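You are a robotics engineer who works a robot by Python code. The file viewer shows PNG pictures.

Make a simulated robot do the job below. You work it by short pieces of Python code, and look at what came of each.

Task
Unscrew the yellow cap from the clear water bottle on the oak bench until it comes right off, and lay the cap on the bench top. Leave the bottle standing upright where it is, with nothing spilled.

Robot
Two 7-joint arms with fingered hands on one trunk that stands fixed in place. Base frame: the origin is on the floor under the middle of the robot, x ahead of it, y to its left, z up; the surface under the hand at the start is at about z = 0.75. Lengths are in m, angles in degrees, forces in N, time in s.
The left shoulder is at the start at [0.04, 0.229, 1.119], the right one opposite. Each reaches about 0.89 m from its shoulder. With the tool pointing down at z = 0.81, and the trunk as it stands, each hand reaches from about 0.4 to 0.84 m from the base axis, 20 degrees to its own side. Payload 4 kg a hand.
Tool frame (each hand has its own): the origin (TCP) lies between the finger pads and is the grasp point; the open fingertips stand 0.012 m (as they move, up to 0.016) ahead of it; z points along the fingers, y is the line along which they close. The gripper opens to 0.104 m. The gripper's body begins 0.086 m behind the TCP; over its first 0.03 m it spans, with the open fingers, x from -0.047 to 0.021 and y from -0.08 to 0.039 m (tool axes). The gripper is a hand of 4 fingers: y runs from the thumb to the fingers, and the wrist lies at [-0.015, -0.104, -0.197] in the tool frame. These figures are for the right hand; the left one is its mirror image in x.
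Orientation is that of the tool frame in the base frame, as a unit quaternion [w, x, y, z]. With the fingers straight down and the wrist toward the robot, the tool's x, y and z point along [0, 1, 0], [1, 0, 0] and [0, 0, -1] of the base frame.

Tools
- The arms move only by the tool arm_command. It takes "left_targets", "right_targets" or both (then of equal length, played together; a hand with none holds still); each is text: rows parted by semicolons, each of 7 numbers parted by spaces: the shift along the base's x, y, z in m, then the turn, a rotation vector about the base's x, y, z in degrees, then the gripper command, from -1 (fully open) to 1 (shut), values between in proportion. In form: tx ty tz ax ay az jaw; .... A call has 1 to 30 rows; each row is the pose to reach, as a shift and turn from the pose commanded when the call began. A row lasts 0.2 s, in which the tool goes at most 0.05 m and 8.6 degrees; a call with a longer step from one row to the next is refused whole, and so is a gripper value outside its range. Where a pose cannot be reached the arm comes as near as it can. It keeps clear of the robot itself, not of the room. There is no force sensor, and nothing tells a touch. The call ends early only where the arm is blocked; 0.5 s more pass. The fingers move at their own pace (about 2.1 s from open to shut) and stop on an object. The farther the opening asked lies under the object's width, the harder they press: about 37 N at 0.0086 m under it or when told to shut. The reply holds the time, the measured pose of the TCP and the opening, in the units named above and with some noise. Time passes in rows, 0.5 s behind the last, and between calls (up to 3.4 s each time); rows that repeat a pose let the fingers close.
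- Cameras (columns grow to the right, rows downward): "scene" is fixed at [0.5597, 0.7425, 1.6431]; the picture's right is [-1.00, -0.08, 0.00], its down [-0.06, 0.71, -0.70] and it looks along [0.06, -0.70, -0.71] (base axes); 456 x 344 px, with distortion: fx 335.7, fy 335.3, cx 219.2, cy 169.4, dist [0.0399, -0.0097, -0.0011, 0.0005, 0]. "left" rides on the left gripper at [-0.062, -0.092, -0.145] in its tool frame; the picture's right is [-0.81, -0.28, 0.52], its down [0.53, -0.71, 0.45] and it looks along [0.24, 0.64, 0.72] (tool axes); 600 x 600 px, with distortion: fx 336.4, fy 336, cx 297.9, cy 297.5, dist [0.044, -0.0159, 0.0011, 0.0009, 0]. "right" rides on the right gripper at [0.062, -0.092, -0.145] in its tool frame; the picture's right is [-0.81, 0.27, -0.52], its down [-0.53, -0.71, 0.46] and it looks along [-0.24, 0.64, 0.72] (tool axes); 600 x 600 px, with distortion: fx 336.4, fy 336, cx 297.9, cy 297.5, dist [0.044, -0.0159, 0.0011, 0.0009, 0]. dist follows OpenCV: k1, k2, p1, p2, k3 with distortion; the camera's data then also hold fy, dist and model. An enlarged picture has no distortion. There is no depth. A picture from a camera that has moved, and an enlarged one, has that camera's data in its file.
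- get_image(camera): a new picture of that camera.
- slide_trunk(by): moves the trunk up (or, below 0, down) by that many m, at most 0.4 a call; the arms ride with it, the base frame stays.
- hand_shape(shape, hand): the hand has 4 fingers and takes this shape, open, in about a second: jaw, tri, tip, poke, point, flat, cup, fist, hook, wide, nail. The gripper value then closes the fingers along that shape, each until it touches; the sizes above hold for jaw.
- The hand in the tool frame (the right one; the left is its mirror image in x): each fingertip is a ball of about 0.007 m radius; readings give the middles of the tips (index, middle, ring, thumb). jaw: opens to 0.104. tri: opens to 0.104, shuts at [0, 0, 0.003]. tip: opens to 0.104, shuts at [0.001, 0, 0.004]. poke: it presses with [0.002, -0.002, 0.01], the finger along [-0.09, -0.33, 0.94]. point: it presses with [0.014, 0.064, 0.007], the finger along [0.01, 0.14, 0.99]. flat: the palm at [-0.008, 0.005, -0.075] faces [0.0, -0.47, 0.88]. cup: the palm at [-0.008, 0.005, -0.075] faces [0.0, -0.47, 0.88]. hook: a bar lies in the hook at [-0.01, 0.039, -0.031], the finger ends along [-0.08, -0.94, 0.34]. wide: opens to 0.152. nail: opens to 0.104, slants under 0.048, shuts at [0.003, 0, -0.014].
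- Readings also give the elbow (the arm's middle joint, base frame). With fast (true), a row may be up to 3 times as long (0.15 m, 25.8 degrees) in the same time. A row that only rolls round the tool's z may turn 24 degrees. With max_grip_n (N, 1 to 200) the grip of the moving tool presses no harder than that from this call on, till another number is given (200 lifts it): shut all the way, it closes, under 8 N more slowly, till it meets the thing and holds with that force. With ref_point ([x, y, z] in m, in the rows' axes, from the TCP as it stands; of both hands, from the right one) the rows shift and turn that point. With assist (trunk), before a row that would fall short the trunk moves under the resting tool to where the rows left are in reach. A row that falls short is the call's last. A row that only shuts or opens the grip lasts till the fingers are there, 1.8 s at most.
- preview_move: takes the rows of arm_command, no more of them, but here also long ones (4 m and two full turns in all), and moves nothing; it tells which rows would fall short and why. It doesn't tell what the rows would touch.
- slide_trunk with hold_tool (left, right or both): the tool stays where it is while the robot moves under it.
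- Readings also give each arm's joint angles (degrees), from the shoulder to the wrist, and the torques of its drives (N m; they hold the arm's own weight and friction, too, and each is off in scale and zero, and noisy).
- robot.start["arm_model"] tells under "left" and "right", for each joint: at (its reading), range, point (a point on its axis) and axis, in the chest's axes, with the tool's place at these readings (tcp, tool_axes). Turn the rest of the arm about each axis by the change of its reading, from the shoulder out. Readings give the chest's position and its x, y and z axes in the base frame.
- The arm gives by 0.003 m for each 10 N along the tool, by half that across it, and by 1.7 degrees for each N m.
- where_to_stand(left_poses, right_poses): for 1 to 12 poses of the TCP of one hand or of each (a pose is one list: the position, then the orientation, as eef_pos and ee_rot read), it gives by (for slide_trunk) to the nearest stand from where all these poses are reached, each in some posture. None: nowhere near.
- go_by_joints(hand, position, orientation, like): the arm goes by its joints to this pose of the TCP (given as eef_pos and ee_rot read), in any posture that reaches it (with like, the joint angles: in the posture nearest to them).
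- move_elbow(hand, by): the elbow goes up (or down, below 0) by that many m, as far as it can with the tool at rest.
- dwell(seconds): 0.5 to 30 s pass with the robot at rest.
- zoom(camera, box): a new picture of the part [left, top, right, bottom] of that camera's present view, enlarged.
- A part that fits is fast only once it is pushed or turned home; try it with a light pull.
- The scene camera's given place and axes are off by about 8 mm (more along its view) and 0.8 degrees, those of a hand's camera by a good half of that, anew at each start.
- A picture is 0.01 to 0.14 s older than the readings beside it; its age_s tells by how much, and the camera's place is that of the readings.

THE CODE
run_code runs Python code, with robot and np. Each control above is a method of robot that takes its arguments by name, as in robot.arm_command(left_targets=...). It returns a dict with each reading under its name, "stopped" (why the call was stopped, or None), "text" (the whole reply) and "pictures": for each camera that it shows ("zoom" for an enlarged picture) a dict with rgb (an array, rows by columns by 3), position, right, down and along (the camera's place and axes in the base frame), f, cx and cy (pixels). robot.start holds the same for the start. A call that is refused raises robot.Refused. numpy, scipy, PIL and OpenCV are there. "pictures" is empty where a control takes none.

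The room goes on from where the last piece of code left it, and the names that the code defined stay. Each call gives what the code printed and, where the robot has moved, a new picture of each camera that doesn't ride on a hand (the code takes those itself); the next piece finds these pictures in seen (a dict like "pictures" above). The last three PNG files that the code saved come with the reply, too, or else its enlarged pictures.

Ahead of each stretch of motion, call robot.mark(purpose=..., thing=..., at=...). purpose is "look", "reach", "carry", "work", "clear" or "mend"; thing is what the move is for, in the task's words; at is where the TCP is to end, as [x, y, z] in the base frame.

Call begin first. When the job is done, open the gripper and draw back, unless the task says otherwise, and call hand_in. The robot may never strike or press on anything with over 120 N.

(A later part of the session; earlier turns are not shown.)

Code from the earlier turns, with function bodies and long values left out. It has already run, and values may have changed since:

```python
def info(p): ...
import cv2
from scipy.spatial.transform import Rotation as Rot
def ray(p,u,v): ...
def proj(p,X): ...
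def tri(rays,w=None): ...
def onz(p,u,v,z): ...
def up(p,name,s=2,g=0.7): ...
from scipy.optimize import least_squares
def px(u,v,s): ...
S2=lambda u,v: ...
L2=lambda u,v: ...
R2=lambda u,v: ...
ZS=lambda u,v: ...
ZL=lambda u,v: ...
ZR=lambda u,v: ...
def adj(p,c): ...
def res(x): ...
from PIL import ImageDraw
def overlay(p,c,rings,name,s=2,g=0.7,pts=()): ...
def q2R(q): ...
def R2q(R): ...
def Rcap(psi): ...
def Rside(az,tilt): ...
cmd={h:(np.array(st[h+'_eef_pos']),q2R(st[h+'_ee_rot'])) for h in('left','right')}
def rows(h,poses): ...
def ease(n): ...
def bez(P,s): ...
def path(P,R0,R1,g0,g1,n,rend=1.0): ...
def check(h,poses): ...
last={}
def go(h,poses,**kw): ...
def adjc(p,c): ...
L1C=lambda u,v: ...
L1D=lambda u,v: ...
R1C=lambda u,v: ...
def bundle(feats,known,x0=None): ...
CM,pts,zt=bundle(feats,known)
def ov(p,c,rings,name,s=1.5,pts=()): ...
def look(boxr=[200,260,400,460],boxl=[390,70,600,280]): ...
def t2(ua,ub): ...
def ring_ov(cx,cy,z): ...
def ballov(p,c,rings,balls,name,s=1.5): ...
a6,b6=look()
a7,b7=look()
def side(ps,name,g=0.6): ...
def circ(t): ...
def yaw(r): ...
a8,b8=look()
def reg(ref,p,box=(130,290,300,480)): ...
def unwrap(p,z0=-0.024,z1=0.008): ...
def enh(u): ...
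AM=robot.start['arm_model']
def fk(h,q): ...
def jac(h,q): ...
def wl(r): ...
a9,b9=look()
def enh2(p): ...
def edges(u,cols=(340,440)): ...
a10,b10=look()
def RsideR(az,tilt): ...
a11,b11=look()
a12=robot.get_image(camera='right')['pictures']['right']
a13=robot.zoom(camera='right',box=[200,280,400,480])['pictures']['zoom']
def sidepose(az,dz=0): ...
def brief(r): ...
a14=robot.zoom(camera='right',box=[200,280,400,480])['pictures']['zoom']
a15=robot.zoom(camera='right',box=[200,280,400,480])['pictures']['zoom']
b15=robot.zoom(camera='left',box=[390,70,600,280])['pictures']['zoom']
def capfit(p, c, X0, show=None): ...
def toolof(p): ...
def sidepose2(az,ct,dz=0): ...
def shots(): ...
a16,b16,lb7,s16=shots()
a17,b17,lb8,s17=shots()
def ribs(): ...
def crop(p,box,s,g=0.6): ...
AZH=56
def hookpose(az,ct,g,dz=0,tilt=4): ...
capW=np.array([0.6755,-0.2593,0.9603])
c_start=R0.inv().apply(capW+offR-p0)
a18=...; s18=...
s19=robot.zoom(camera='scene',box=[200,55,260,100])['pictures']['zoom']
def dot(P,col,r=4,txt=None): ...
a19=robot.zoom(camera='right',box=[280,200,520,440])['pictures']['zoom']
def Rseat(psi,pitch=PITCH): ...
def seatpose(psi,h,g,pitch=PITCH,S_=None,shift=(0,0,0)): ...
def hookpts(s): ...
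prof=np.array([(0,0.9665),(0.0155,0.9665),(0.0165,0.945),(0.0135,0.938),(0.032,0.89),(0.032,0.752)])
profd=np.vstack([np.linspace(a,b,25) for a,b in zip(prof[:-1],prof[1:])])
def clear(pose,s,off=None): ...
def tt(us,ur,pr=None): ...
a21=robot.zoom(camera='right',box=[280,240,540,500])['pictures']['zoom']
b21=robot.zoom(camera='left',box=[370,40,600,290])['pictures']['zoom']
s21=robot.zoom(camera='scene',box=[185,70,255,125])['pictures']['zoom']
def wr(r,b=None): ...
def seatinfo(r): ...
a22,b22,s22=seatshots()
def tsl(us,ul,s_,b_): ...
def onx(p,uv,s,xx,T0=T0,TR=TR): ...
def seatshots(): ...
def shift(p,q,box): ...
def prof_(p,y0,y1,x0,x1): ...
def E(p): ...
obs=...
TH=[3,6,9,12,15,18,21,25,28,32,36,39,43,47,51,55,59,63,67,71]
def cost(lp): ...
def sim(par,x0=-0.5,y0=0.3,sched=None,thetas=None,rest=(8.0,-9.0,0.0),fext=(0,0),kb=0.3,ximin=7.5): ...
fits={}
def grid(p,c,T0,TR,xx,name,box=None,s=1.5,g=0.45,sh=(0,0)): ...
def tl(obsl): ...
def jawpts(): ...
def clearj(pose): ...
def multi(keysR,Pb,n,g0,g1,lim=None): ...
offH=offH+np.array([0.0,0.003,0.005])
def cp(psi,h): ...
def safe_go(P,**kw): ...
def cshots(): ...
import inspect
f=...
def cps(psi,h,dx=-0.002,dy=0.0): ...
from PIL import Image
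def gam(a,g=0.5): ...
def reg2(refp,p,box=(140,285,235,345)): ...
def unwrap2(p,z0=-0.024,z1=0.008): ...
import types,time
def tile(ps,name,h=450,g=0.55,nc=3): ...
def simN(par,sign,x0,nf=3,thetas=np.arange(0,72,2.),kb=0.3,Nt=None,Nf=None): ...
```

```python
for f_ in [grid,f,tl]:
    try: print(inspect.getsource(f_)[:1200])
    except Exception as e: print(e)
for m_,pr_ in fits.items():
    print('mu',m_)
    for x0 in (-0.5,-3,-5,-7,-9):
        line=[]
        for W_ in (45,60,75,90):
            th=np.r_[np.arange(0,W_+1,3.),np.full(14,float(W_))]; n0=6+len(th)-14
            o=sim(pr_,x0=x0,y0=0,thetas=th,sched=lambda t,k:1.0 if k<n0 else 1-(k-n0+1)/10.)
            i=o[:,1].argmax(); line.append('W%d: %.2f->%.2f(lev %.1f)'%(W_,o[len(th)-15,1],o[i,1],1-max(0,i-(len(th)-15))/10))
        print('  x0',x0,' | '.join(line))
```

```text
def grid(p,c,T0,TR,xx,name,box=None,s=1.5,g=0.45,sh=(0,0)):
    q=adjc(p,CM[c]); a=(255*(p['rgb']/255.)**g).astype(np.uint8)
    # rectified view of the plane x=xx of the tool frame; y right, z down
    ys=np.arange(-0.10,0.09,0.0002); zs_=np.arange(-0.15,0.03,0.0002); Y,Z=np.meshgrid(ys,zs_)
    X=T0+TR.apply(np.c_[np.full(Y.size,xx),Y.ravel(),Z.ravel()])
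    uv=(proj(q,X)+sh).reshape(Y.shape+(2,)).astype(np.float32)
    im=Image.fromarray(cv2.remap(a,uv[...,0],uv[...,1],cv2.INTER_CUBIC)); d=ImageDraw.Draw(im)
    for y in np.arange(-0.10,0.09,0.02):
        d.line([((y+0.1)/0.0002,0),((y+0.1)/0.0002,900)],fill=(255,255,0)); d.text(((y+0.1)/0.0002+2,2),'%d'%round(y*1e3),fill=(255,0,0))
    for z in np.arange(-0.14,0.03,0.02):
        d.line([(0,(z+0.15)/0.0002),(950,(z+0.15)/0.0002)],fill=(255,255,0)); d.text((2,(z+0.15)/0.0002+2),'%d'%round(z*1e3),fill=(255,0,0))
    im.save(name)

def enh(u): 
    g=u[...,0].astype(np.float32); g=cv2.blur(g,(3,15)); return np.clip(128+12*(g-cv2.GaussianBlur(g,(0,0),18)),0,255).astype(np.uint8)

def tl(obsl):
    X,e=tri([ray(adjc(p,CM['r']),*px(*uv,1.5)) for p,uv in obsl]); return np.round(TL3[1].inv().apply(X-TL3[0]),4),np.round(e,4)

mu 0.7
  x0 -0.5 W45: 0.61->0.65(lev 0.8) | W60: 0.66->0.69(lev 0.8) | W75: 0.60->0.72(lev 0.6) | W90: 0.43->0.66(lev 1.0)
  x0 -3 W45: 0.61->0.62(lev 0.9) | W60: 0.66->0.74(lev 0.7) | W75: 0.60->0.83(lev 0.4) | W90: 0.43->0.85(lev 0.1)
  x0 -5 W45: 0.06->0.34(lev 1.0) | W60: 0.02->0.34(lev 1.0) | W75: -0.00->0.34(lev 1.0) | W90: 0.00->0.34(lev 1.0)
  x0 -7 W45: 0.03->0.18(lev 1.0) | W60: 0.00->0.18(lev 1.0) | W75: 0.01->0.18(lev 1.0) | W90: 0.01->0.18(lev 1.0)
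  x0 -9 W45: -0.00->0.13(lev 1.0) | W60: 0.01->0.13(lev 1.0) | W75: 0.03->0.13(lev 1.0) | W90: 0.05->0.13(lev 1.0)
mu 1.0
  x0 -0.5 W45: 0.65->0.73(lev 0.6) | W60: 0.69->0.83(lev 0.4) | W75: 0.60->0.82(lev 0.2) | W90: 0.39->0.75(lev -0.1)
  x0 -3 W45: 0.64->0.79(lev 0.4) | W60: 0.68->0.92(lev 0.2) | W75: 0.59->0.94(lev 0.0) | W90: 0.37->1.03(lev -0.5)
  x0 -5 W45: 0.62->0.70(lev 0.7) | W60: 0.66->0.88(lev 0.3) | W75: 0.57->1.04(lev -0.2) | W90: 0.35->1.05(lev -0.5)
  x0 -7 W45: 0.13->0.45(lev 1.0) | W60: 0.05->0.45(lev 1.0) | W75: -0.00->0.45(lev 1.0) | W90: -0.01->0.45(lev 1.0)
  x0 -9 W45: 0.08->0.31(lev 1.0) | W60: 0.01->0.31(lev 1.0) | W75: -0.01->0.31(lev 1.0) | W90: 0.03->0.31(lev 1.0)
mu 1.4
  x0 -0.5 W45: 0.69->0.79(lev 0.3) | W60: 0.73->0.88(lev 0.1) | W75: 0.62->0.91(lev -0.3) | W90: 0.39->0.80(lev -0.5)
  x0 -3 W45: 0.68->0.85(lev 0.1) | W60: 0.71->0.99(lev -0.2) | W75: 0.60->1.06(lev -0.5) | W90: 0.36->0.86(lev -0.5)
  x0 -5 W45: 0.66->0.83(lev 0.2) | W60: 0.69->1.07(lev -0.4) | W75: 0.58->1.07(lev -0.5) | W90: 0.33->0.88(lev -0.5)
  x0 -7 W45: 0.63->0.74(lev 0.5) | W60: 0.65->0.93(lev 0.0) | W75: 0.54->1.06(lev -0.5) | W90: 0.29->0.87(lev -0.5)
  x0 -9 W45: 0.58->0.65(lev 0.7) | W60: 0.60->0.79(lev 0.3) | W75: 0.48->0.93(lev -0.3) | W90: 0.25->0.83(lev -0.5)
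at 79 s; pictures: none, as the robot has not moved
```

```python
def sim2(par,x0=-0.5,y0=0.3,thetas=None,aim=None,kb=0.3,lim=30.,kn=10.):
    # par: thumb lateral k, closing servo k (finger, thumb), force caps (finger, thumb), index lateral k, mu
    kxt,ksf,kst,Nf,Nt,kxi,mu=par; R=15.0; r=7.0; kt=10.
    rest=np.array([8.,-9,0]); kx=np.array([kxi,20.,kxt]); ks=np.array([ksf,ksf,kst]); sg=np.array([1,1,-1.])
    c=np.array([x0,y0]); cn=c.copy()
    y=c[1]+sg*np.sqrt(np.maximum((R+r-0.3)**2-(rest-c[0])**2,1)); p=np.c_[rest,y]
    N=np.array([Nf,Nf,Nt]); ft=np.zeros(3); out=[]; al=np.arctan2(*(p-c).T[::-1]); thp=0
    seq=[(0,s) for s in (0.1,0.25,0.4,0.6,0.8,1.0)]+[(t,1.0) for t in thetas]
    M=np.array([60,60,50,35,60,35,35,35.]); limv=np.array([lim,lim,2*lim])
    for k,(th,s) in enumerate(seq):
        ya=3.0 if aim is None else aim(th,k-6)
        dth=np.radians(th-thp); thp=th
        def forces(v):
            c=v[:2]; p=v[2:].reshape(3,2); d=p-c; L=np.hypot(d[:,0],d[:,1]); n=d/L[:,None]; t=n[:,::-1]*[-1,1]
            a=np.arctan2(d[:,1],d[:,0]); da=(a-al+np.pi)%(2*np.pi)-np.pi
            fn=kn*np.maximum(R+r-L,0); tr=ft+kt*(R*dth-(R+r-2)*da); f=np.minimum(np.maximum(tr,-mu*fn),mu*fn)
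            Fp=fn[:,None]*n+f[:,None]*t
            Fs=np.c_[kx*(p[:,0]-rest),sg*np.clip(ks*(sg*p[:,1]-ya),-limv,N*s)]
            if p[0,0]<7.5: Fs[0,0]+=15*(p[0,0]-7.5)
            return np.concatenate([-Fp.sum(0)-kb*(c-cn),(Fp-Fs).ravel()]),f,fn,a
        v=np.r_[c,p.ravel()]; vel=np.zeros(8)
        for it in range(300):
            F=forces(v)[0]; vel=0.8*vel+F/M; v=v+vel
            if np.abs(F).max()<0.05: break
        F,ft,fn,al=forces(v); c=v[:2]; p=v[2:].reshape(3,2)
        if s==1.0: out.append(np.r_[th,ft.sum()*R*1e-3,c,p.ravel(),fn,ft])
    return np.array(out)
print(TH if np.ndim(TH)==1 else TH.shape)
THS=np.array(sorted(set(list(np.arange(0,71,4.))+[25,39,55,71])))
fits2={}
t0=time.time()
for mu_ in (0.7,1.0,1.3):
    def cs2(lp):
        e=np.exp(lp); o=sim2([e[0],e[1],e[2],e[3],e[4],2.4,mu_],thetas=THS,kn=e[5]); rr_=[]
        for t,(pp,T) in obs.items():
            row=o[o[:,0]==t][-1]; rr_+=list((row[4:10]-pp)/np.array([3,1,1,1,1,1.]))+[(row[1]-T)/(0.2 if t<50 else 0.08)]
        return np.r_[rr_,(lp-np.log([2.5,2.9,4,15,28,10]))/np.array([0.7,0.7,0.7,0.4,0.4,0.6])]
    so=least_squares(cs2,np.log([2.5,2.9,4,14,26,10]),diff_step=0.03,max_nfev=12)
    fits2[mu_]=np.exp(so.x); print(mu_,np.round(np.exp(so.x),2),round(so.cost,1),round(time.time()-t0))
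```

```text
[3, 6, 9, 12, 15, 18, 21, 25, 28, 32, 36, 39, 43, 47, 51, 55, 59, 63, 67, 71]
0.7 [ 2.94  3.46  2.06 14.88 29.31 12.21] 15.8 10
1.0 [ 2.42  1.11  1.36 11.34 28.    8.73] 17.4 26
1.3 [ 2.92  3.52  2.38 14.19 27.9  10.71] 20.7 38
at 79 s; pictures: none, as the robot has not moved
```

```python
ths=np.arange(0,151,3.)
for mu_,e in fits2.items():
    pr_=[e[0],e[1],e[2],e[3],e[4],2.4,mu_]
    print('mu',mu_)
    for x0 in (1,-0.5,-2,-3.5):
        for nm,aim in (('shut',None),('aim10',lambda t,k:10.),('ramp',lambda t,k:3+max(0,t-55)*0.35)):
            o=sim2(pr_,x0=x0,y0=0,thetas=ths,aim=aim,kn=e[5],lim=20)[1:]; i=o[:,1].argmax()
            print('  x0',x0,nm,'max %.2f at %d'%(o[i,1],o[i,0]),'T(45..150 by 15)',np.round(o[15::5,1],2),'c',np.round(o[i,2:4],0),'thumb',np.round(o[i,8:10],0),'fn',np.round(o[i,10:13]))
```

```text
mu 0.7
  x0 1 shut max 0.63 at 72 T(45..150 by 15) [ 0.56  0.61  0.63  0.58  0.48  0.15 -0.22 -0.42] c [7. 1.] thumb [ 19. -12.] fn [15. 47. 52.]
  x0 1 aim10 max 0.50 at 24 T(45..150 by 15) [0.15 0.01 0.02 0.05 0.05 0.05 0.05 0.04] c [ 4. -2.] thumb [  8. -21.] fn [14. 18. 27.]
  x0 1 ramp max 0.71 at 60 T(45..150 by 15) [ 0.56  0.71  0.13  0.05 -0.    0.    0.    0.  ] c [7. 0.] thumb [ 17. -15.] fn [15. 41. 45.]
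  x0 -0.5 shut max 0.63 at 72 T(45..150 by 15) [ 0.57  0.6   0.63  0.58  0.48  0.15 -0.23 -0.44] c [ 6. -1.] thumb [ 19. -12.] fn [14. 48. 55.]
  x0 -0.5 aim10 max 0.60 at 30 T(45..150 by 15) [0.19 0.11 0.02 0.04 0.06 0.06 0.05 0.05] c [ 4. -2.] thumb [ 10. -21.] fn [13. 22. 30.]
  x0 -0.5 ramp max 0.86 at 66 T(45..150 by 15) [ 0.57  0.71  0.13  0.08 -0.    0.    0.    0.  ] c [ 6. -0.] thumb [ 18. -14.] fn [14. 42. 46.]
  x0 -2 shut max 0.62 at 72 T(45..150 by 15) [ 0.58  0.59  0.62  0.57  0.47  0.16 -0.24 -0.45] c [ 5. -2.] thumb [ 19. -12.] fn [14. 49. 57.]
  x0 -2 aim10 max 0.64 at 33 T(45..150 by 15) [0.17 0.08 0.02 0.01 0.02 0.04 0.04 0.04] c [ 2. -3.] thumb [ 10. -21.] fn [13. 23. 33.]
  x0 -2 ramp max 1.02 at 72 T(45..150 by 15) [0.58 0.7  0.02 0.04 0.   0.   0.   0.  ] c [ 5. -1.] thumb [ 19. -12.] fn [14. 42. 48.]
  x0 -3.5 shut max 0.60 at 72 T(45..150 by 15) [ 0.57  0.58  0.6   0.56  0.46  0.16 -0.24 -0.45] c [ 5. -4.] thumb [ 19. -12.] fn [14. 48. 59.]
  x0 -3.5 aim10 max 0.53 at 27 T(45..150 by 15) [0.13 0.05 0.01 0.01 0.03 0.04 0.04 0.04] c [ 0. -4.] thumb [  9. -22.] fn [13. 21. 33.]
  x0 -3.5 ramp max 0.85 at 66 T(45..150 by 15) [0.57 0.69 0.01 0.04 0.   0.   0.   0.  ] c [ 4. -3.] thumb [ 18. -14.] fn [14. 41. 52.]
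mu 1.0
  x0 1 shut max 0.65 at 60 T(45..150 by 15) [ 0.6   0.65  0.6   0.47  0.29  0.09 -0.07 -0.18] c [7. 0.] thumb [ 17. -14.] fn [11. 31. 36.]
  x0 1 aim10 max 0.49 at 24 T(45..150 by 15) [0.2  0.09 0.05 0.06 0.05 0.05 0.05 0.03] c [ 5. -1.] thumb [  8. -21.] fn [10. 12. 18.]
  x0 1 ramp max 0.86 at 84 T(45..150 by 15) [0.6  0.7  0.84 0.15 0.01 0.   0.   0.  ] c [6. 1.] thumb [ 20. -11.] fn [ 9. 41. 36.]
  x0 -0.5 shut max 0.65 at 60 T(45..150 by 15) [ 0.6   0.65  0.6   0.47  0.28  0.08 -0.08 -0.19] c [ 6. -1.] thumb [ 17. -14.] fn [11. 32. 39.]
  x0 -0.5 aim10 max 0.69 at 39 T(45..150 by 15) [0.25 0.2  0.1  0.06 0.06 0.06 0.05 0.05] c [ 5. -1.] thumb [ 13. -19.] fn [ 9. 19. 23.]
  x0 -0.5 ramp max 0.87 at 87 T(45..150 by 15) [ 0.6   0.7   0.84  0.87  0.73  0.4   0.11 -0.08] c [ 6. -0.] thumb [ 21. -10.] fn [ 7. 43. 38.]
  x0 -2 shut max 0.64 at 60 T(45..150 by 15) [ 0.59  0.64  0.59  0.46  0.27  0.07 -0.08 -0.2 ] c [ 5. -2.] thumb [ 17. -14.] fn [10. 32. 40.]
  x0 -2 aim10 max 0.85 at 66 T(45..150 by 15) [ 0.75  0.84  0.83  0.72  0.54  0.33  0.02 -0.19] c [ 5. -2.] thumb [ 18. -14.] fn [ 9. 32. 36.]
  x0 -2 ramp max 0.88 at 96 T(45..150 by 15) [ 0.59  0.7   0.83  0.88  0.76  0.42  0.11 -0.1 ] c [ 5. -1.] thumb [21. -7.] fn [ 4. 48. 42.]
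  x0 -3.5 shut max 0.63 at 60 T(45..150 by 15) [ 0.58  0.63  0.58  0.45  0.27  0.07 -0.09 -0.2 ] c [ 4. -3.] thumb [ 17. -14.] fn [10. 32. 42.]
  x0 -3.5 aim10 max 0.59 at 33 T(45..150 by 15) [0.18 0.09 0.05 0.04 0.04 0.04 0.04 0.04] c [ 1. -2.] thumb [ 11. -19.] fn [ 7. 17. 24.]
  x0 -3.5 ramp max 0.88 at 96 T(45..150 by 15) [ 0.58  0.69  0.82  0.87  0.79  0.43  0.11 -0.11] c [ 5. -1.] thumb [21. -6.] fn [ 3. 47. 44.]
mu 1.3
  x0 1 shut max 0.73 at 78 T(45..150 by 15) [ 0.67  0.68  0.73  0.71  0.63  0.34 -0.04 -0.26] c [7. 2.] thumb [ 20. -10.] fn [15. 40. 54.]
  x0 1 aim10 max 1.25 at 87 T(45..150 by 15) [ 0.9   1.09  1.21  1.2   0.82  0.38 -0.02 -0.27] c [7. 3.] thumb [21. -8.] fn [15. 42. 44.]
  x0 1 ramp max 1.37 at 81 T(45..150 by 15) [ 0.67  0.79  1.21  1.21  0.73  0.35  0.03 -0.16] c [7. 3.] thumb [ 20. -10.] fn [15. 37. 39.]
  x0 -0.5 shut max 0.70 at 81 T(45..150 by 15) [ 0.65  0.65  0.7   0.69  0.63  0.34 -0.05 -0.27] c [7. 0.] thumb [20. -9.] fn [14. 43. 57.]
  x0 -0.5 aim10 max 1.25 at 87 T(45..150 by 15) [ 0.88  1.07  1.2   1.22  0.83  0.38 -0.04 -0.3 ] c [7. 2.] thumb [21. -8.] fn [14. 41. 48.]
  x0 -0.5 ramp max 1.38 at 81 T(45..150 by 15) [ 0.65  0.76  1.2   1.22  0.79  0.38  0.02 -0.2 ] c [7. 2.] thumb [ 21. -10.] fn [14. 37. 43.]
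  x0 -2 shut max 0.67 at 81 T(45..150 by 15) [ 0.63  0.61  0.67  0.66  0.61  0.33 -0.06 -0.28] c [ 6. -1.] thumb [21. -9.] fn [14. 44. 60.]
  x0 -2 aim10 max 1.23 at 87 T(45..150 by 15) [ 0.86  1.05  1.18  1.22  0.83  0.36 -0.06 -0.33] c [6. 0.] thumb [21. -8.] fn [14. 41. 52.]
  x0 -2 ramp max 1.36 at 81 T(45..150 by 15) [ 0.63  0.73  1.18  1.22  0.83  0.39  0.01 -0.23] c [6. 0.] thumb [ 21. -10.] fn [14. 36. 47.]
  x0 -3.5 shut max 0.63 at 87 T(45..150 by 15) [ 0.61  0.58  0.63  0.63  0.58  0.33 -0.05 -0.27] c [ 6. -2.] thumb [21. -7.] fn [14. 45. 62.]
  x0 -3.5 aim10 max 1.20 at 90 T(45..150 by 15) [ 0.83  1.02  1.15  1.2   0.82  0.35 -0.07 -0.35] c [ 6. -1.] thumb [22. -7.] fn [14. 40. 56.]
  x0 -3.5 ramp max 1.34 at 81 T(45..150 by 15) [ 0.61  0.69  1.15  1.23  0.86  0.41  0.01 -0.25] c [ 6. -1.] thumb [ 21. -10.] fn [13. 34. 50.]
at 79 s; pictures: none, as the robot has not moved
```

```python
nP=np.array([0,-0.47,0.88]); nP/=np.linalg.norm(nP)
def Rw(az,tau=8):
    upt=-np.array([1.,0,0])*np.cos(np.radians(tau))-nP*np.sin(np.radians(tau))
    ax=np.cross(upt,[-1,0,0]); Q=Rot.from_rotvec(ax/np.linalg.norm(ax)*np.radians(tau))
    return Rside(az,0)*Q
capA=np.array([0.6745,-0.2585,0.9625])
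CT=np.array([-0.0094,0.001,-0.0595])
def wpose(az,ct=CT,tau=8,d=(0,0,0),g=-1):
    R=Rw(az,tau); return (capA+offH+np.array(d)-R.apply(ct),R,g)
print('offH',offH, Rw(0).apply(nP), Rw(0).apply([1,0,0]))
def handpts():
    H=[tuple(h) for h in jawpts()]
    al=np.array([0,0.88,0.47]); p0=np.array([0,0.005,-0.075])-0.014*nP
    for x_ in (-0.026,-0.015,-0.004,0.006):
        for t in np.arange(-0.08,0.021,0.01): H.append((*(p0+al*t+[x_,0,0]),0.014))
    for u in np.linspace(0,1,5): H.append((*(np.array([0.003,-0.028,-0.088])*(1-u)+np.array([0.003,-0.041,-0.052])*u),0.0145))
    for u in np.linspace(0,1,4): H.append((*(np.array([-0.013,-0.07,-0.15])*(1-u)+np.array([-0.015,-0.104,-0.197])*u),0.042))
    return np.array(H)
HP=handpts()
rl=last['r']; TLp=np.array(rl['left_eef_pos']); TLR=q2R(rl['left_ee_rot'])
LP=HP.copy(); LP[:,0]*=-1; LW=TLp+TLR.apply(LP[:,:3])
def clr(pose):
    X=pose[0]-offH+pose[1].apply(HP[:,:3]); rz=np.c_[np.linalg.norm(X[:,:2]-capA[:2],axis=1),X[:,2]]
    d=np.linalg.norm(rz[:,None]-profd[None],axis=2).min(1)-HP[:,3]
    dl=np.linalg.norm(X[:,None]-LW[None],axis=2)-HP[:,3][:,None]-LP[:,3][None]
    return round(float(d.min()),4),np.round(HP[d.argmin(),:3],3).tolist(),round(float(dl.min()),3)
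print(prof)
for az in (-20,-10,0,20,40): print(az,clr(wpose(az)))
print('seat',clr(cp(0,0)),clr(cp(20,0)))
```

```text
offH [-0.00213134  0.00460282  0.005     ] [ 0.87349102 -0.46652361 -0.1391731 ] [-0.12276116  0.06556562 -0.99026807]
[[0.     0.9665]
 [0.0155 0.9665]
 [0.0165 0.945 ]
 [0.0135 0.938 ]
 [0.032  0.89  ]
 [0.032  0.752 ]]
-20 (0.0004, [-0.015, 0.012, -0.087], 0.041)
-10 (0.0004, [-0.015, 0.012, -0.087], 0.05)
0 (0.0004, [-0.015, 0.012, -0.087], 0.051)
20 (0.0004, [-0.015, 0.012, -0.087], 0.06)
40 (0.0004, [-0.015, 0.012, -0.087], 0.059)
seat (-0.0024, [0.003, -0.034, -0.07], 0.02) (-0.0021, [0.003, -0.034, -0.07], 0.015)
at 79 s; pictures: none, as the robot has not moved
```

```python
AZW=-12
R0_=cmd['right'][1]; R1_=Rw(AZW)
c0_=R0_.inv().apply(capA+offH-cmd['right'][0])   # cap in the tool frame as commanded now
print(c0_)
cpre=CT+0.014*nP
P=[cps(20,-0.015),cps(20,0.004)]
cA=P[-1][1].inv().apply(capA+offH-P[-1][0]); print(cA)
rv=(R1_*R0_.inv()).as_rotvec(); print(np.degrees(np.linalg.norm(rv)))
n=17; ss=np.arange(1,n+1)/n; ss=ss-np.sin(2*np.pi*ss)/(2*np.pi)*0.3
ctrl=np.array([cA,cA+[0,0,0.035],[-0.006,-0.006,-0.030],cpre])
for s in ss:
    R=Rot.from_rotvec(rv*s)*R0_; ct=bez(ctrl,s); P.append((capA+offH-R.apply(ct),R,-1))
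print(check('right',P))
for p in P: print(np.round(p[0],3),clr(p))
Pt=P+[wpose(a) for a in (AZW,0,12,24,36,48)]
pv=robot.preview_move(right_targets=rows('right',Pt)); print(pv['text'])
Pgo=P
```

```text
[ 0.00440973 -0.01235462 -0.09699151]
[ 0.00440973 -0.00388736 -0.06303116]
103.40959636046061
(np.float64(0.019), np.float64(7.9))
[ 0.663 -0.262  0.886] (-0.0105, [0.006, 0.003, -0.092], 0.001)
[ 0.663 -0.262  0.905] (0.0017, [0.003, -0.034, -0.07], 0.019)
[ 0.668 -0.264  0.909] (0.0034, [0.003, -0.038, -0.061], 0.024)
[ 0.672 -0.265  0.913] (0.004, [0.003, -0.038, -0.061], 0.03)
[ 0.676 -0.266  0.918] (0.0051, [0.003, -0.038, -0.061], 0.036)
[ 0.68  -0.266  0.922] (0.0065, [0.003, -0.038, -0.061], 0.043)
[ 0.683 -0.266  0.927] (0.0073, [0.003, -0.041, -0.052], 0.05)
[ 0.686 -0.266  0.931] (0.008, [0.003, -0.041, -0.052], 0.05)
[ 0.689 -0.265  0.935] (0.0087, [0.003, -0.041, -0.052], 0.039)
[ 0.692 -0.264  0.939] (0.0093, [0.003, -0.041, -0.052], 0.027)
[ 0.694 -0.263  0.941] (0.0097, [0.003, -0.041, -0.052], 0.018)
[ 0.697 -0.262  0.943] (0.0098, [0.003, -0.041, -0.052], 0.013)
[ 0.7   -0.261  0.944] (0.0093, [0.003, -0.041, -0.052], 0.014)
[ 0.703 -0.26   0.945] (0.0084, [0.003, -0.041, -0.052], 0.02)
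[ 0.706 -0.26   0.947] (0.0073, [0.003, -0.041, -0.052], 0.029)
[ 0.709 -0.259  0.948] (0.0063, [0.003, -0.041, -0.052], 0.039)
[ 0.712 -0.259  0.949] (0.0053, [0.003, -0.041, -0.052], 0.041)
[ 0.715 -0.258  0.951] (0.0047, [0.003, -0.041, -0.052], 0.043)
[ 0.718 -0.257  0.953] (0.0041, [0.003, -0.038, -0.061], 0.045)
every row is in reach
right fingertips at the last pose, as now bent (base frame): [[0.672, -0.172, 0.943], [0.672, -0.17, 0.96], [0.671, -0.171, 0.977], [0.754, -0.249, 0.941]]
at 81 s; pictures: scene
```

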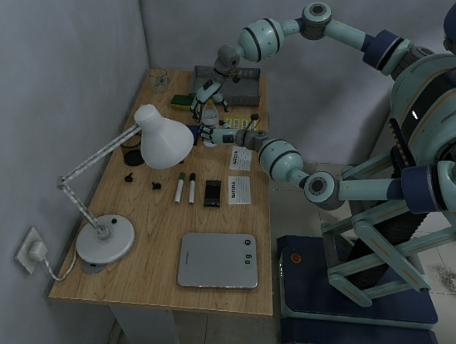

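```python
def mkpath(lead,n=18):
    P=[cps(20,-0.014),cps(20,0.006)]
    cA=P[-1][1].inv().apply(capA+offH-P[-1][0])
    Rm=Rot.from_euler('z',lead,degrees=True)
    ss=np.arange(1,n+1)/n; ss=ss-np.sin(2*np.pi*ss)/(2*np.pi)*0.25
    ctrl=np.array([cA,cA+[0,0.006,0.032],[-0.006,0.002,-0.028],CT+0.013*nP+[0,0.004,0]])
    for s in ss:
        R=Rot.from_euler('z',lead*np.sin(np.pi*s),degrees=True)*Rot.from_rotvec(rv*s)*R0_; ct=bez(ctrl,s); P.append((capA+offH-R.apply(ct),R,-1))
    return P
for lead in (0,5,8,12):
    P=mkpath(lead); cs_=[clr(p) for p in P[1:]]
    print(lead,check('right',P),min(c[0] for c in cs_[1:]),min(c[2] for c in cs_))
P=mkpath(8); print([clr(p)[::2] for p in P])
Pgo=P
```

```text
0 (np.float64(0.02), np.float64(7.15)) 0.0048 0.017
5 (np.float64(0.02), np.float64(7.21)) 0.0048 0.02
8 (np.float64(0.02), np.float64(7.28)) 0.0048 0.02
12 (np.float64(0.02), np.float64(7.44)) 0.0048 0.02
[(-0.0095, 0.002), (0.003, 0.02), (0.0048, 0.026), (0.0062, 0.031), (0.0079, 0.037), (0.0097, 0.042), (0.0112, 0.048), (0.0124, 0.054), (0.0136, 0.051), (0.0145, 0.044), (0.0153, 0.038), (0.0158, 0.035), (0.0156, 0.034), (0.015, 0.036), (0.0139, 0.041), (0.0127, 0.046), (0.0114, 0.05), (0.0102, 0.049), (0.0093, 0.049), (0.0078, 0.049)]
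at 81 s; pictures: none, as the robot has not moved
```

```python
robot.mark(purpose='reach',thing='yellow cap',at=[float(v) for v in (wpose(AZW)[0]-offH)])
r=safe_go(Pgo,left_targets='; '.join(['0 0 0 0 0 0 1']*len(Pgo)),max_grip_n=200)
r39=r
T0=np.array(r['right_eef_pos']); TR=q2R(r['right_ee_rot'])
print('cmd-meas',np.round(cmd['right'][0]-T0,4),'rot err',np.round(np.degrees((TR*cmd['right'][1].inv()).as_rotvec()),2))
print('cap in tool',np.round(TR.inv().apply(capA-T0),4))
a39=robot.zoom(camera='right',box=[200,200,500,500])['pictures']['zoom']; b39=robot.zoom(camera='left',box=[330,40,600,310])['pictures']['zoom']; s39=robot.zoom(camera='scene',box=[180,78,250,133])['pictures']['zoom']
up(a39,'o1.png',1.5,0.5); up(b39,'o2.png',1.5,0.5); up(s39,'o3.png',2,0.55)
```

```text
t: 86.4
left_eef_pos: [0.6738, -0.2629, 0.841]
left_ee_rot: [0.545, 0.39, 0.673, -0.314]
left_grip_width: 0.0443
left_shape: jaw
left_fingertips: [[-0.0067, 0.0329, 0.0042], [0.0107, 0.0356, 0.0037], [0.0264, 0.0354, -0.0005], [-0.0022, -0.0305, 0.0035]]
left_joint angles: [52.4, -13.9, -73.6, 50.6, -36.4, -38.5, 169.8]
left_joint torques: [15.45, -8.31, 4.86, 2.1, 0.05, -0.26, -0.27]
left_elbow: [0.3022, 0.1173, 0.9253]
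right_eef_pos: [0.7203, -0.2647, 0.9466]
right_ee_rot: [0.658, 0.101, 0.745, -0.042]
right_grip_width: 0.0971
right_shape: jaw
right_fingertips: [[0.0059, 0.0568, 0.0027], [-0.0109, 0.0586, 0.0041], [-0.0263, 0.0601, 0.0001], [0.0003, -0.0597, 0.0012]]
right_joint angles: [62.3, 56.9, -74.1, 96.7, -28.0, -13.2, 20.9]
right_joint torques: [15.64, 4.94, 8.33, 2.46, -0.31, -0.27, 0.11]
right_elbow: [0.2307, -0.5018, 1.0262]
left joints allow a turn about the tool's z of: [10.0, -90.0]
right joints allow a turn about the tool's z of: [70.0, -50.0]
trunk travel left (down, up): [-0.326, 0.181]
chest position: [0.0152, 0.0003, 1.1168]
chest axes: [[0.9999, 0.0, -0.0133], [0.0, 1.0, -0.0001], [0.0133, 0.0001, 0.9999]]
cmd-meas [-0.002   0.003   0.0058] rot err [0.36 0.38 0.36]
cap in tool [-0.0099 -0.0023 -0.0478]
at 88 s; pictures: scene, o1.png, o2.png, o3.png
```

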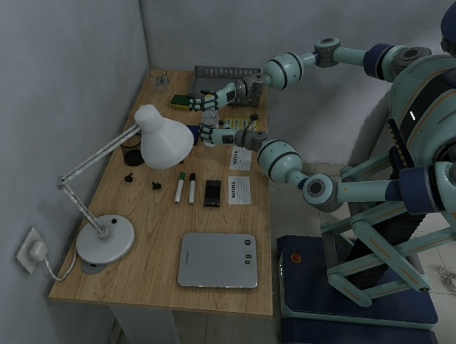

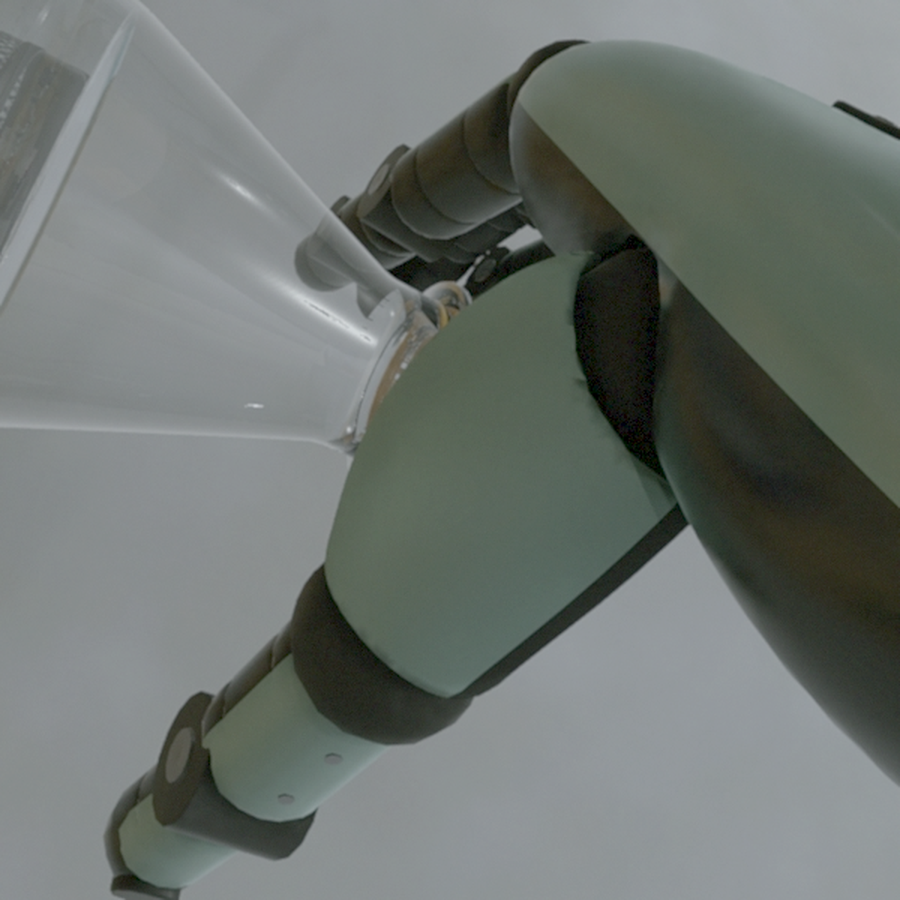

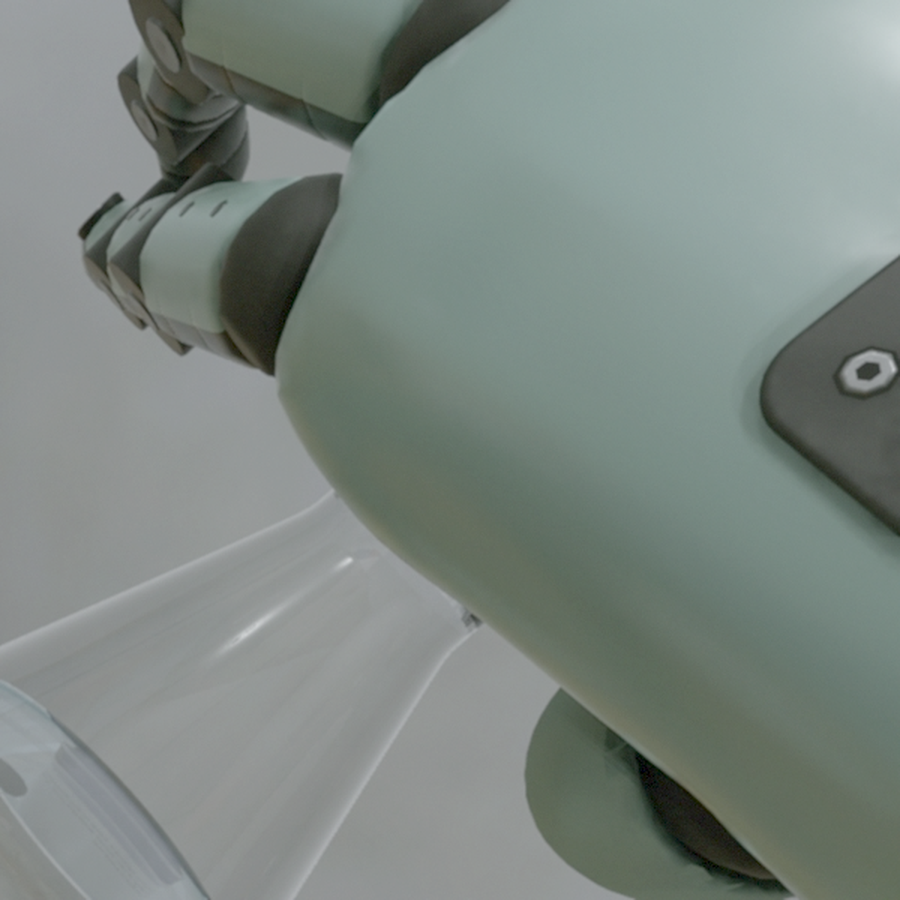

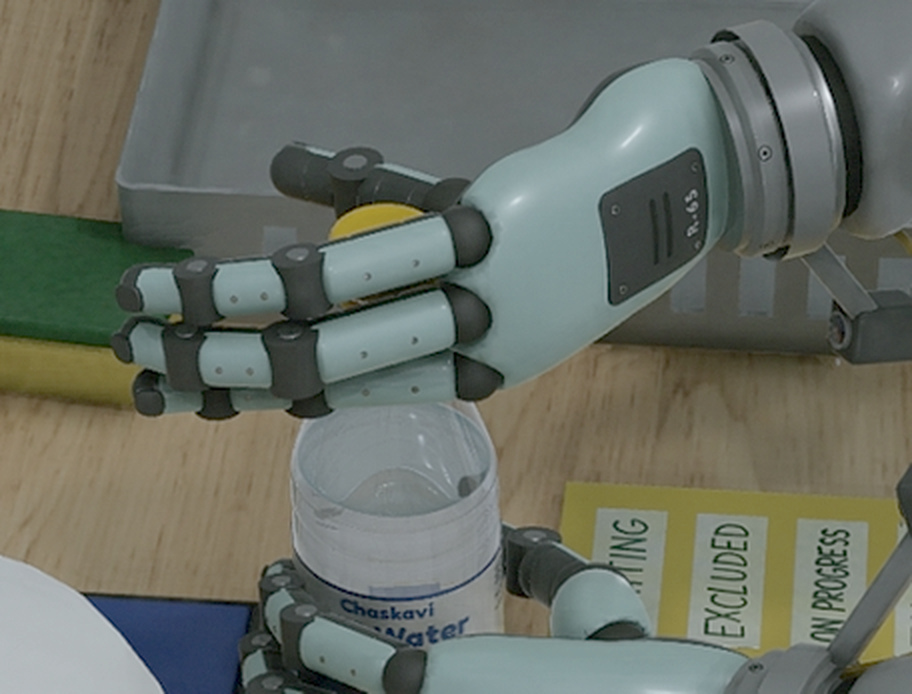

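```python
def bov(p,c,name,xy=None,s=1.5,g=0.5,lean=(0,0),extra=()):
    xy=capA[:2] if xy is None else np.array(xy); q=adjc(p,CM[c])
    im=Image.fromarray(gam(p['rgb'],g)).resize((int(p['rgb'].shape[1]*s),int(p['rgb'].shape[0]*s)),Image.BICUBIC); d=ImageDraw.Draw(im)
    th=np.linspace(0,2*np.pi,73)
    for z,r_ in ((0.9665,0.0145),(0.954,0.0155),(0.9455,0.0165),(0.939,0.0135),(0.89,0.032),(0.86,0.032)):
        cc=xy+np.array(lean)*(z-0.9665)
        uv=(proj(q,np.c_[cc[0]+r_*np.cos(th),cc[1]+r_*np.sin(th),np.full(73,z)])+.5)*s-.5
        for u,v in uv: d.ellipse([u-1,v-1,u+1,v+1],fill=(255,0,0))
    for X in extra:
        u,v=(proj(q,X)[0]+.5)*s-.5; d.ellipse([u-3,v-3,u+3,v+3],fill=(0,255,255))
    im.save(name)
tipsW=T0+TR.apply(np.array(r['right_fingertips']))
bov(a39,'r','o1.png',extra=tipsW); bov(b39,'l','o2.png',extra=tipsW); bov(s39,'s','o3.png',s=2,extra=tipsW)
```

```text
at 88 s; pictures: o1.png, o2.png, o3.png
```

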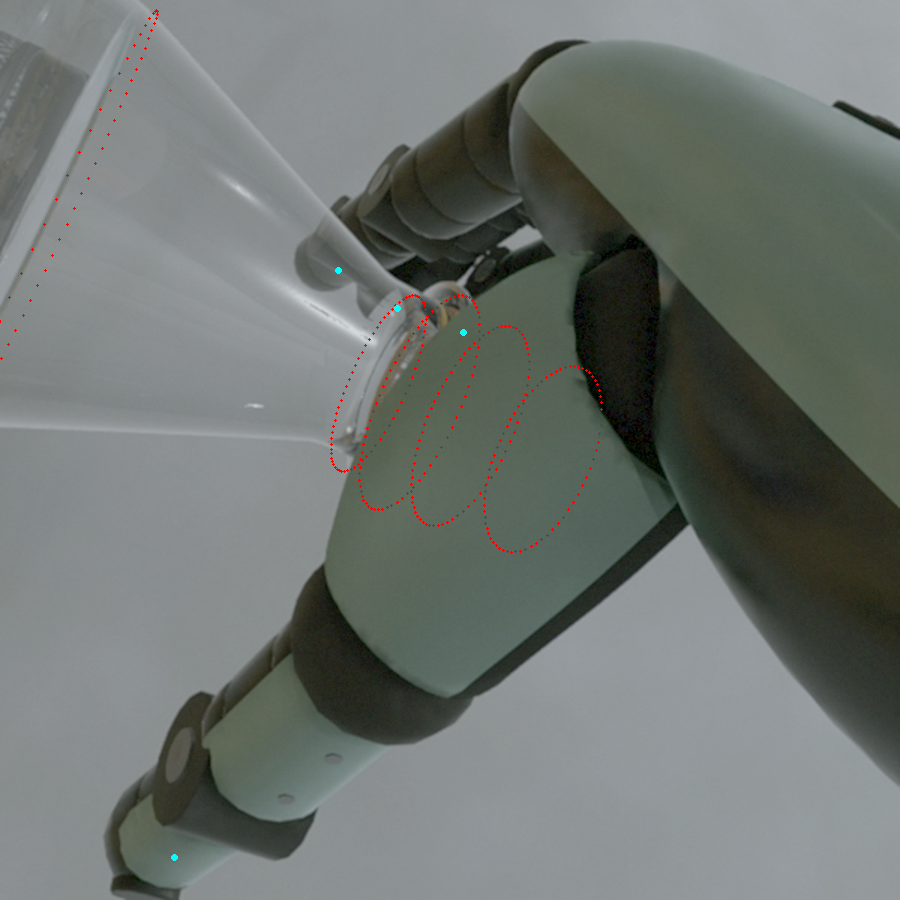

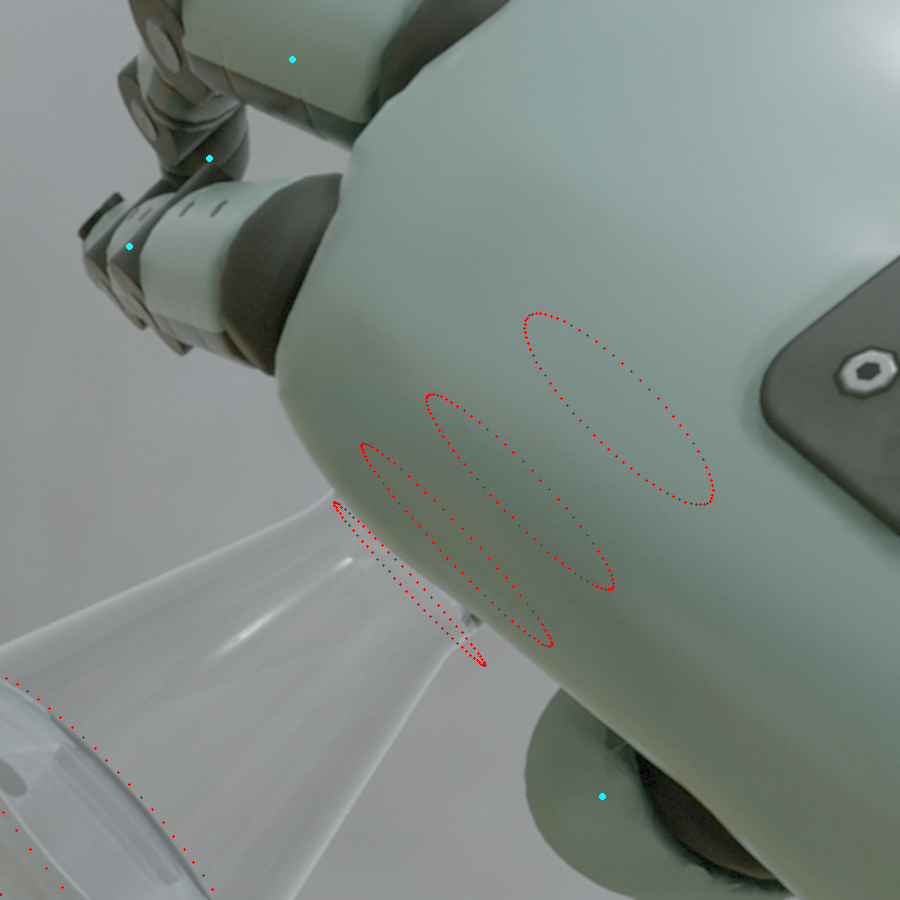

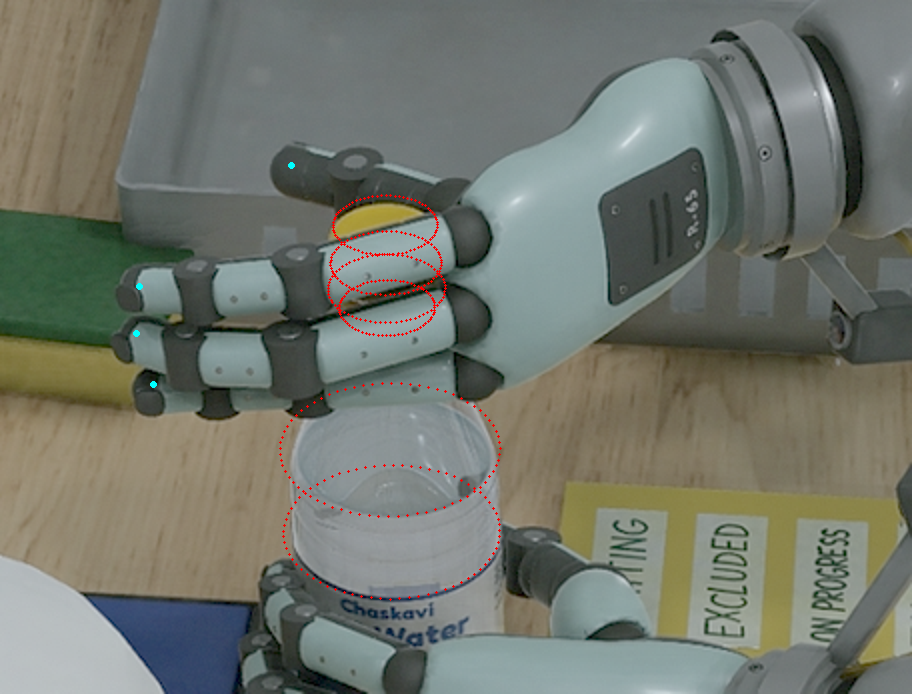

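```python
offH=np.array([-0.002,0.003,0.0058]); capA=np.array([0.6758,-0.2577,0.9625])
e=wpose(AZW); p0,R0=cmd['right']
P=[(p0+(e[0]-p0)*s,e[1],-1) for s in (0.55,1.0)]
print(check('right',P))
robot.mark(purpose='reach',thing='yellow cap',at=[float(v) for v in (e[0]-offH)])
r=safe_go(P); r40=r
def winfo(r):
    T0=np.array(r['right_eef_pos']); TR=q2R(r['right_ee_rot'])
    print('cmd-meas-off',np.round(cmd['right'][0]-T0-offH,4),'rot err',np.round(np.degrees((TR*cmd['right'][1].inv()).as_rotvec()),2),'cap pt',np.round(T0+TR.apply(CT),4))
    J=jac('right',r['right_joint angles']); d=np.array(r['right_joint torques'])-np.array(r40['right_joint torques'])
    print('dtq',np.round(d,2),'left wrench',wl(r))
winfo(r)
def wshots():
    a=robot.zoom(camera='right',box=[200,200,500,500])['pictures']['zoom']; b=robot.zoom(camera='left',box=[330,40,600,310])['pictures']['zoom']; s=robot.zoom(camera='scene',box=[180,78,250,133])['pictures']['zoom']
    up(a,'o1.png',1.5,0.5); up(b,'o2.png',1.5,0.5); up(s,'o3.png',2,0.55); return a,b,s
a40=robot.zoom(camera='right',box=[200,200,500,500])['pictures']['zoom']
r=robot.hand_shape(shape='tip',hand='right'); print(r['text']); last['r']=r; r41=r; winfo(r)
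a41,b41,s41=wshots()
```

```text
(np.float64(0.0073), np.float64(0.0))
t: 89.7
left_eef_pos: [0.6738, -0.263, 0.841]
left_ee_rot: [0.545, 0.39, 0.673, -0.314]
left_grip_width: 0.0443
left_shape: jaw
left_fingertips: [[-0.0067, 0.0329, 0.0042], [0.0107, 0.0356, 0.0037], [0.0264, 0.0354, -0.0005], [-0.0022, -0.0305, 0.0035]]
left_joint angles: [52.4, -13.9, -73.6, 50.6, -36.4, -38.6, 169.8]
left_joint torques: [15.47, -8.08, 4.75, 2.26, 0.09, -0.24, -0.29]
left_elbow: [0.3022, 0.1173, 0.9253]
right_eef_pos: [0.7314, -0.2675, 0.9468]
right_ee_rot: [0.658, 0.101, 0.745, -0.042]
right_grip_width: 0.0971
right_shape: jaw
right_fingertips: [[0.0059, 0.0568, 0.0027], [-0.0109, 0.0586, 0.0041], [-0.0263, 0.0601, 0.0001], [0.0003, -0.0597, 0.0012]]
right_joint angles: [62.5, 55.7, -73.4, 93.8, -28.3, -11.4, 21.0]
right_joint torques: [16.76, 4.38, 7.5, 2.43, -0.11, -0.24, 0.1]
right_elbow: [0.2393, -0.4964, 1.0242]
right joints allow a turn about the tool's z of: [80.0, -50.0]
trunk travel left (down, up): [-0.326, 0.181]
chest position: [0.0151, 0.0003, 1.1168]
chest axes: [[0.9999, 0.0, -0.0132], [0.0, 1.0, -0.0001], [0.0132, 0.0001, 0.9999]]
cmd-meas-off [ 0.001  -0.0024 -0.001 ] rot err [0.36 0.38 0.36] cap pt [ 0.6748 -0.2558  0.9639]
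dtq [0. 0. 0. 0. 0. 0. 0.] left wrench [-1.46  1.17 -1.69  0.11  0.43 -0.15]
t: 91.3
left_eef_pos: [0.6726, -0.2625, 0.8408]
left_ee_rot: [0.545, 0.391, 0.672, -0.313]
left_grip_width: 0.0443
left_shape: jaw
left_fingertips: [[-0.0052, 0.034, 0.0039], [0.0098, 0.0342, 0.0044], [0.0259, 0.0351, -0.0004], [-0.0018, -0.031, 0.0025]]
left_joint angles: [52.3, -13.8, -73.6, 51.0, -36.3, -38.8, 169.5]
left_joint torques: [15.55, -6.92, 5.23, 1.72, 0.17, -0.49, -0.12]
left_elbow: [0.3046, 0.1189, 0.9239]
right_eef_pos: [0.7317, -0.269, 0.9461]
right_ee_rot: [0.658, 0.102, 0.745, -0.043]
right_grip_width: 0.0982
right_shape: tip
right_fingertips: [[0.0006, 0.0576, 0.002], [-0.0092, -0.0052, -0.0429], [-0.0245, -0.0062, -0.0507], [0.0003, -0.0597, 0.0012]]
right_joint angles: [62.5, 55.6, -73.3, 93.6, -28.3, -11.2, 21.0]
right_joint torques: [17.02, 4.27, 7.46, 3.14, -0.18, 0.15, 0.17]
right_elbow: [0.2393, -0.4964, 1.0242]
trunk travel left (down, up): [-0.326, 0.181]
chest position: [0.0149, 0.0004, 1.1167]
chest axes: [[0.9999, 0.0, -0.013], [0.0, 1.0, -0.0002], [0.013, 0.0002, 0.9999]]
cmd-meas-off [ 0.0007 -0.0009 -0.0003] rot err [0.35 0.39 0.2 ] cap pt [ 0.6752 -0.2571  0.9632]
dtq [ 0.26 -0.11 -0.04  0.71 -0.07  0.39  0.07] left wrench [-0.54  2.59 -2.   -0.11  0.37 -0.25]
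at 91 s; pictures: scene, o1.png, o2.png, o3.png
```

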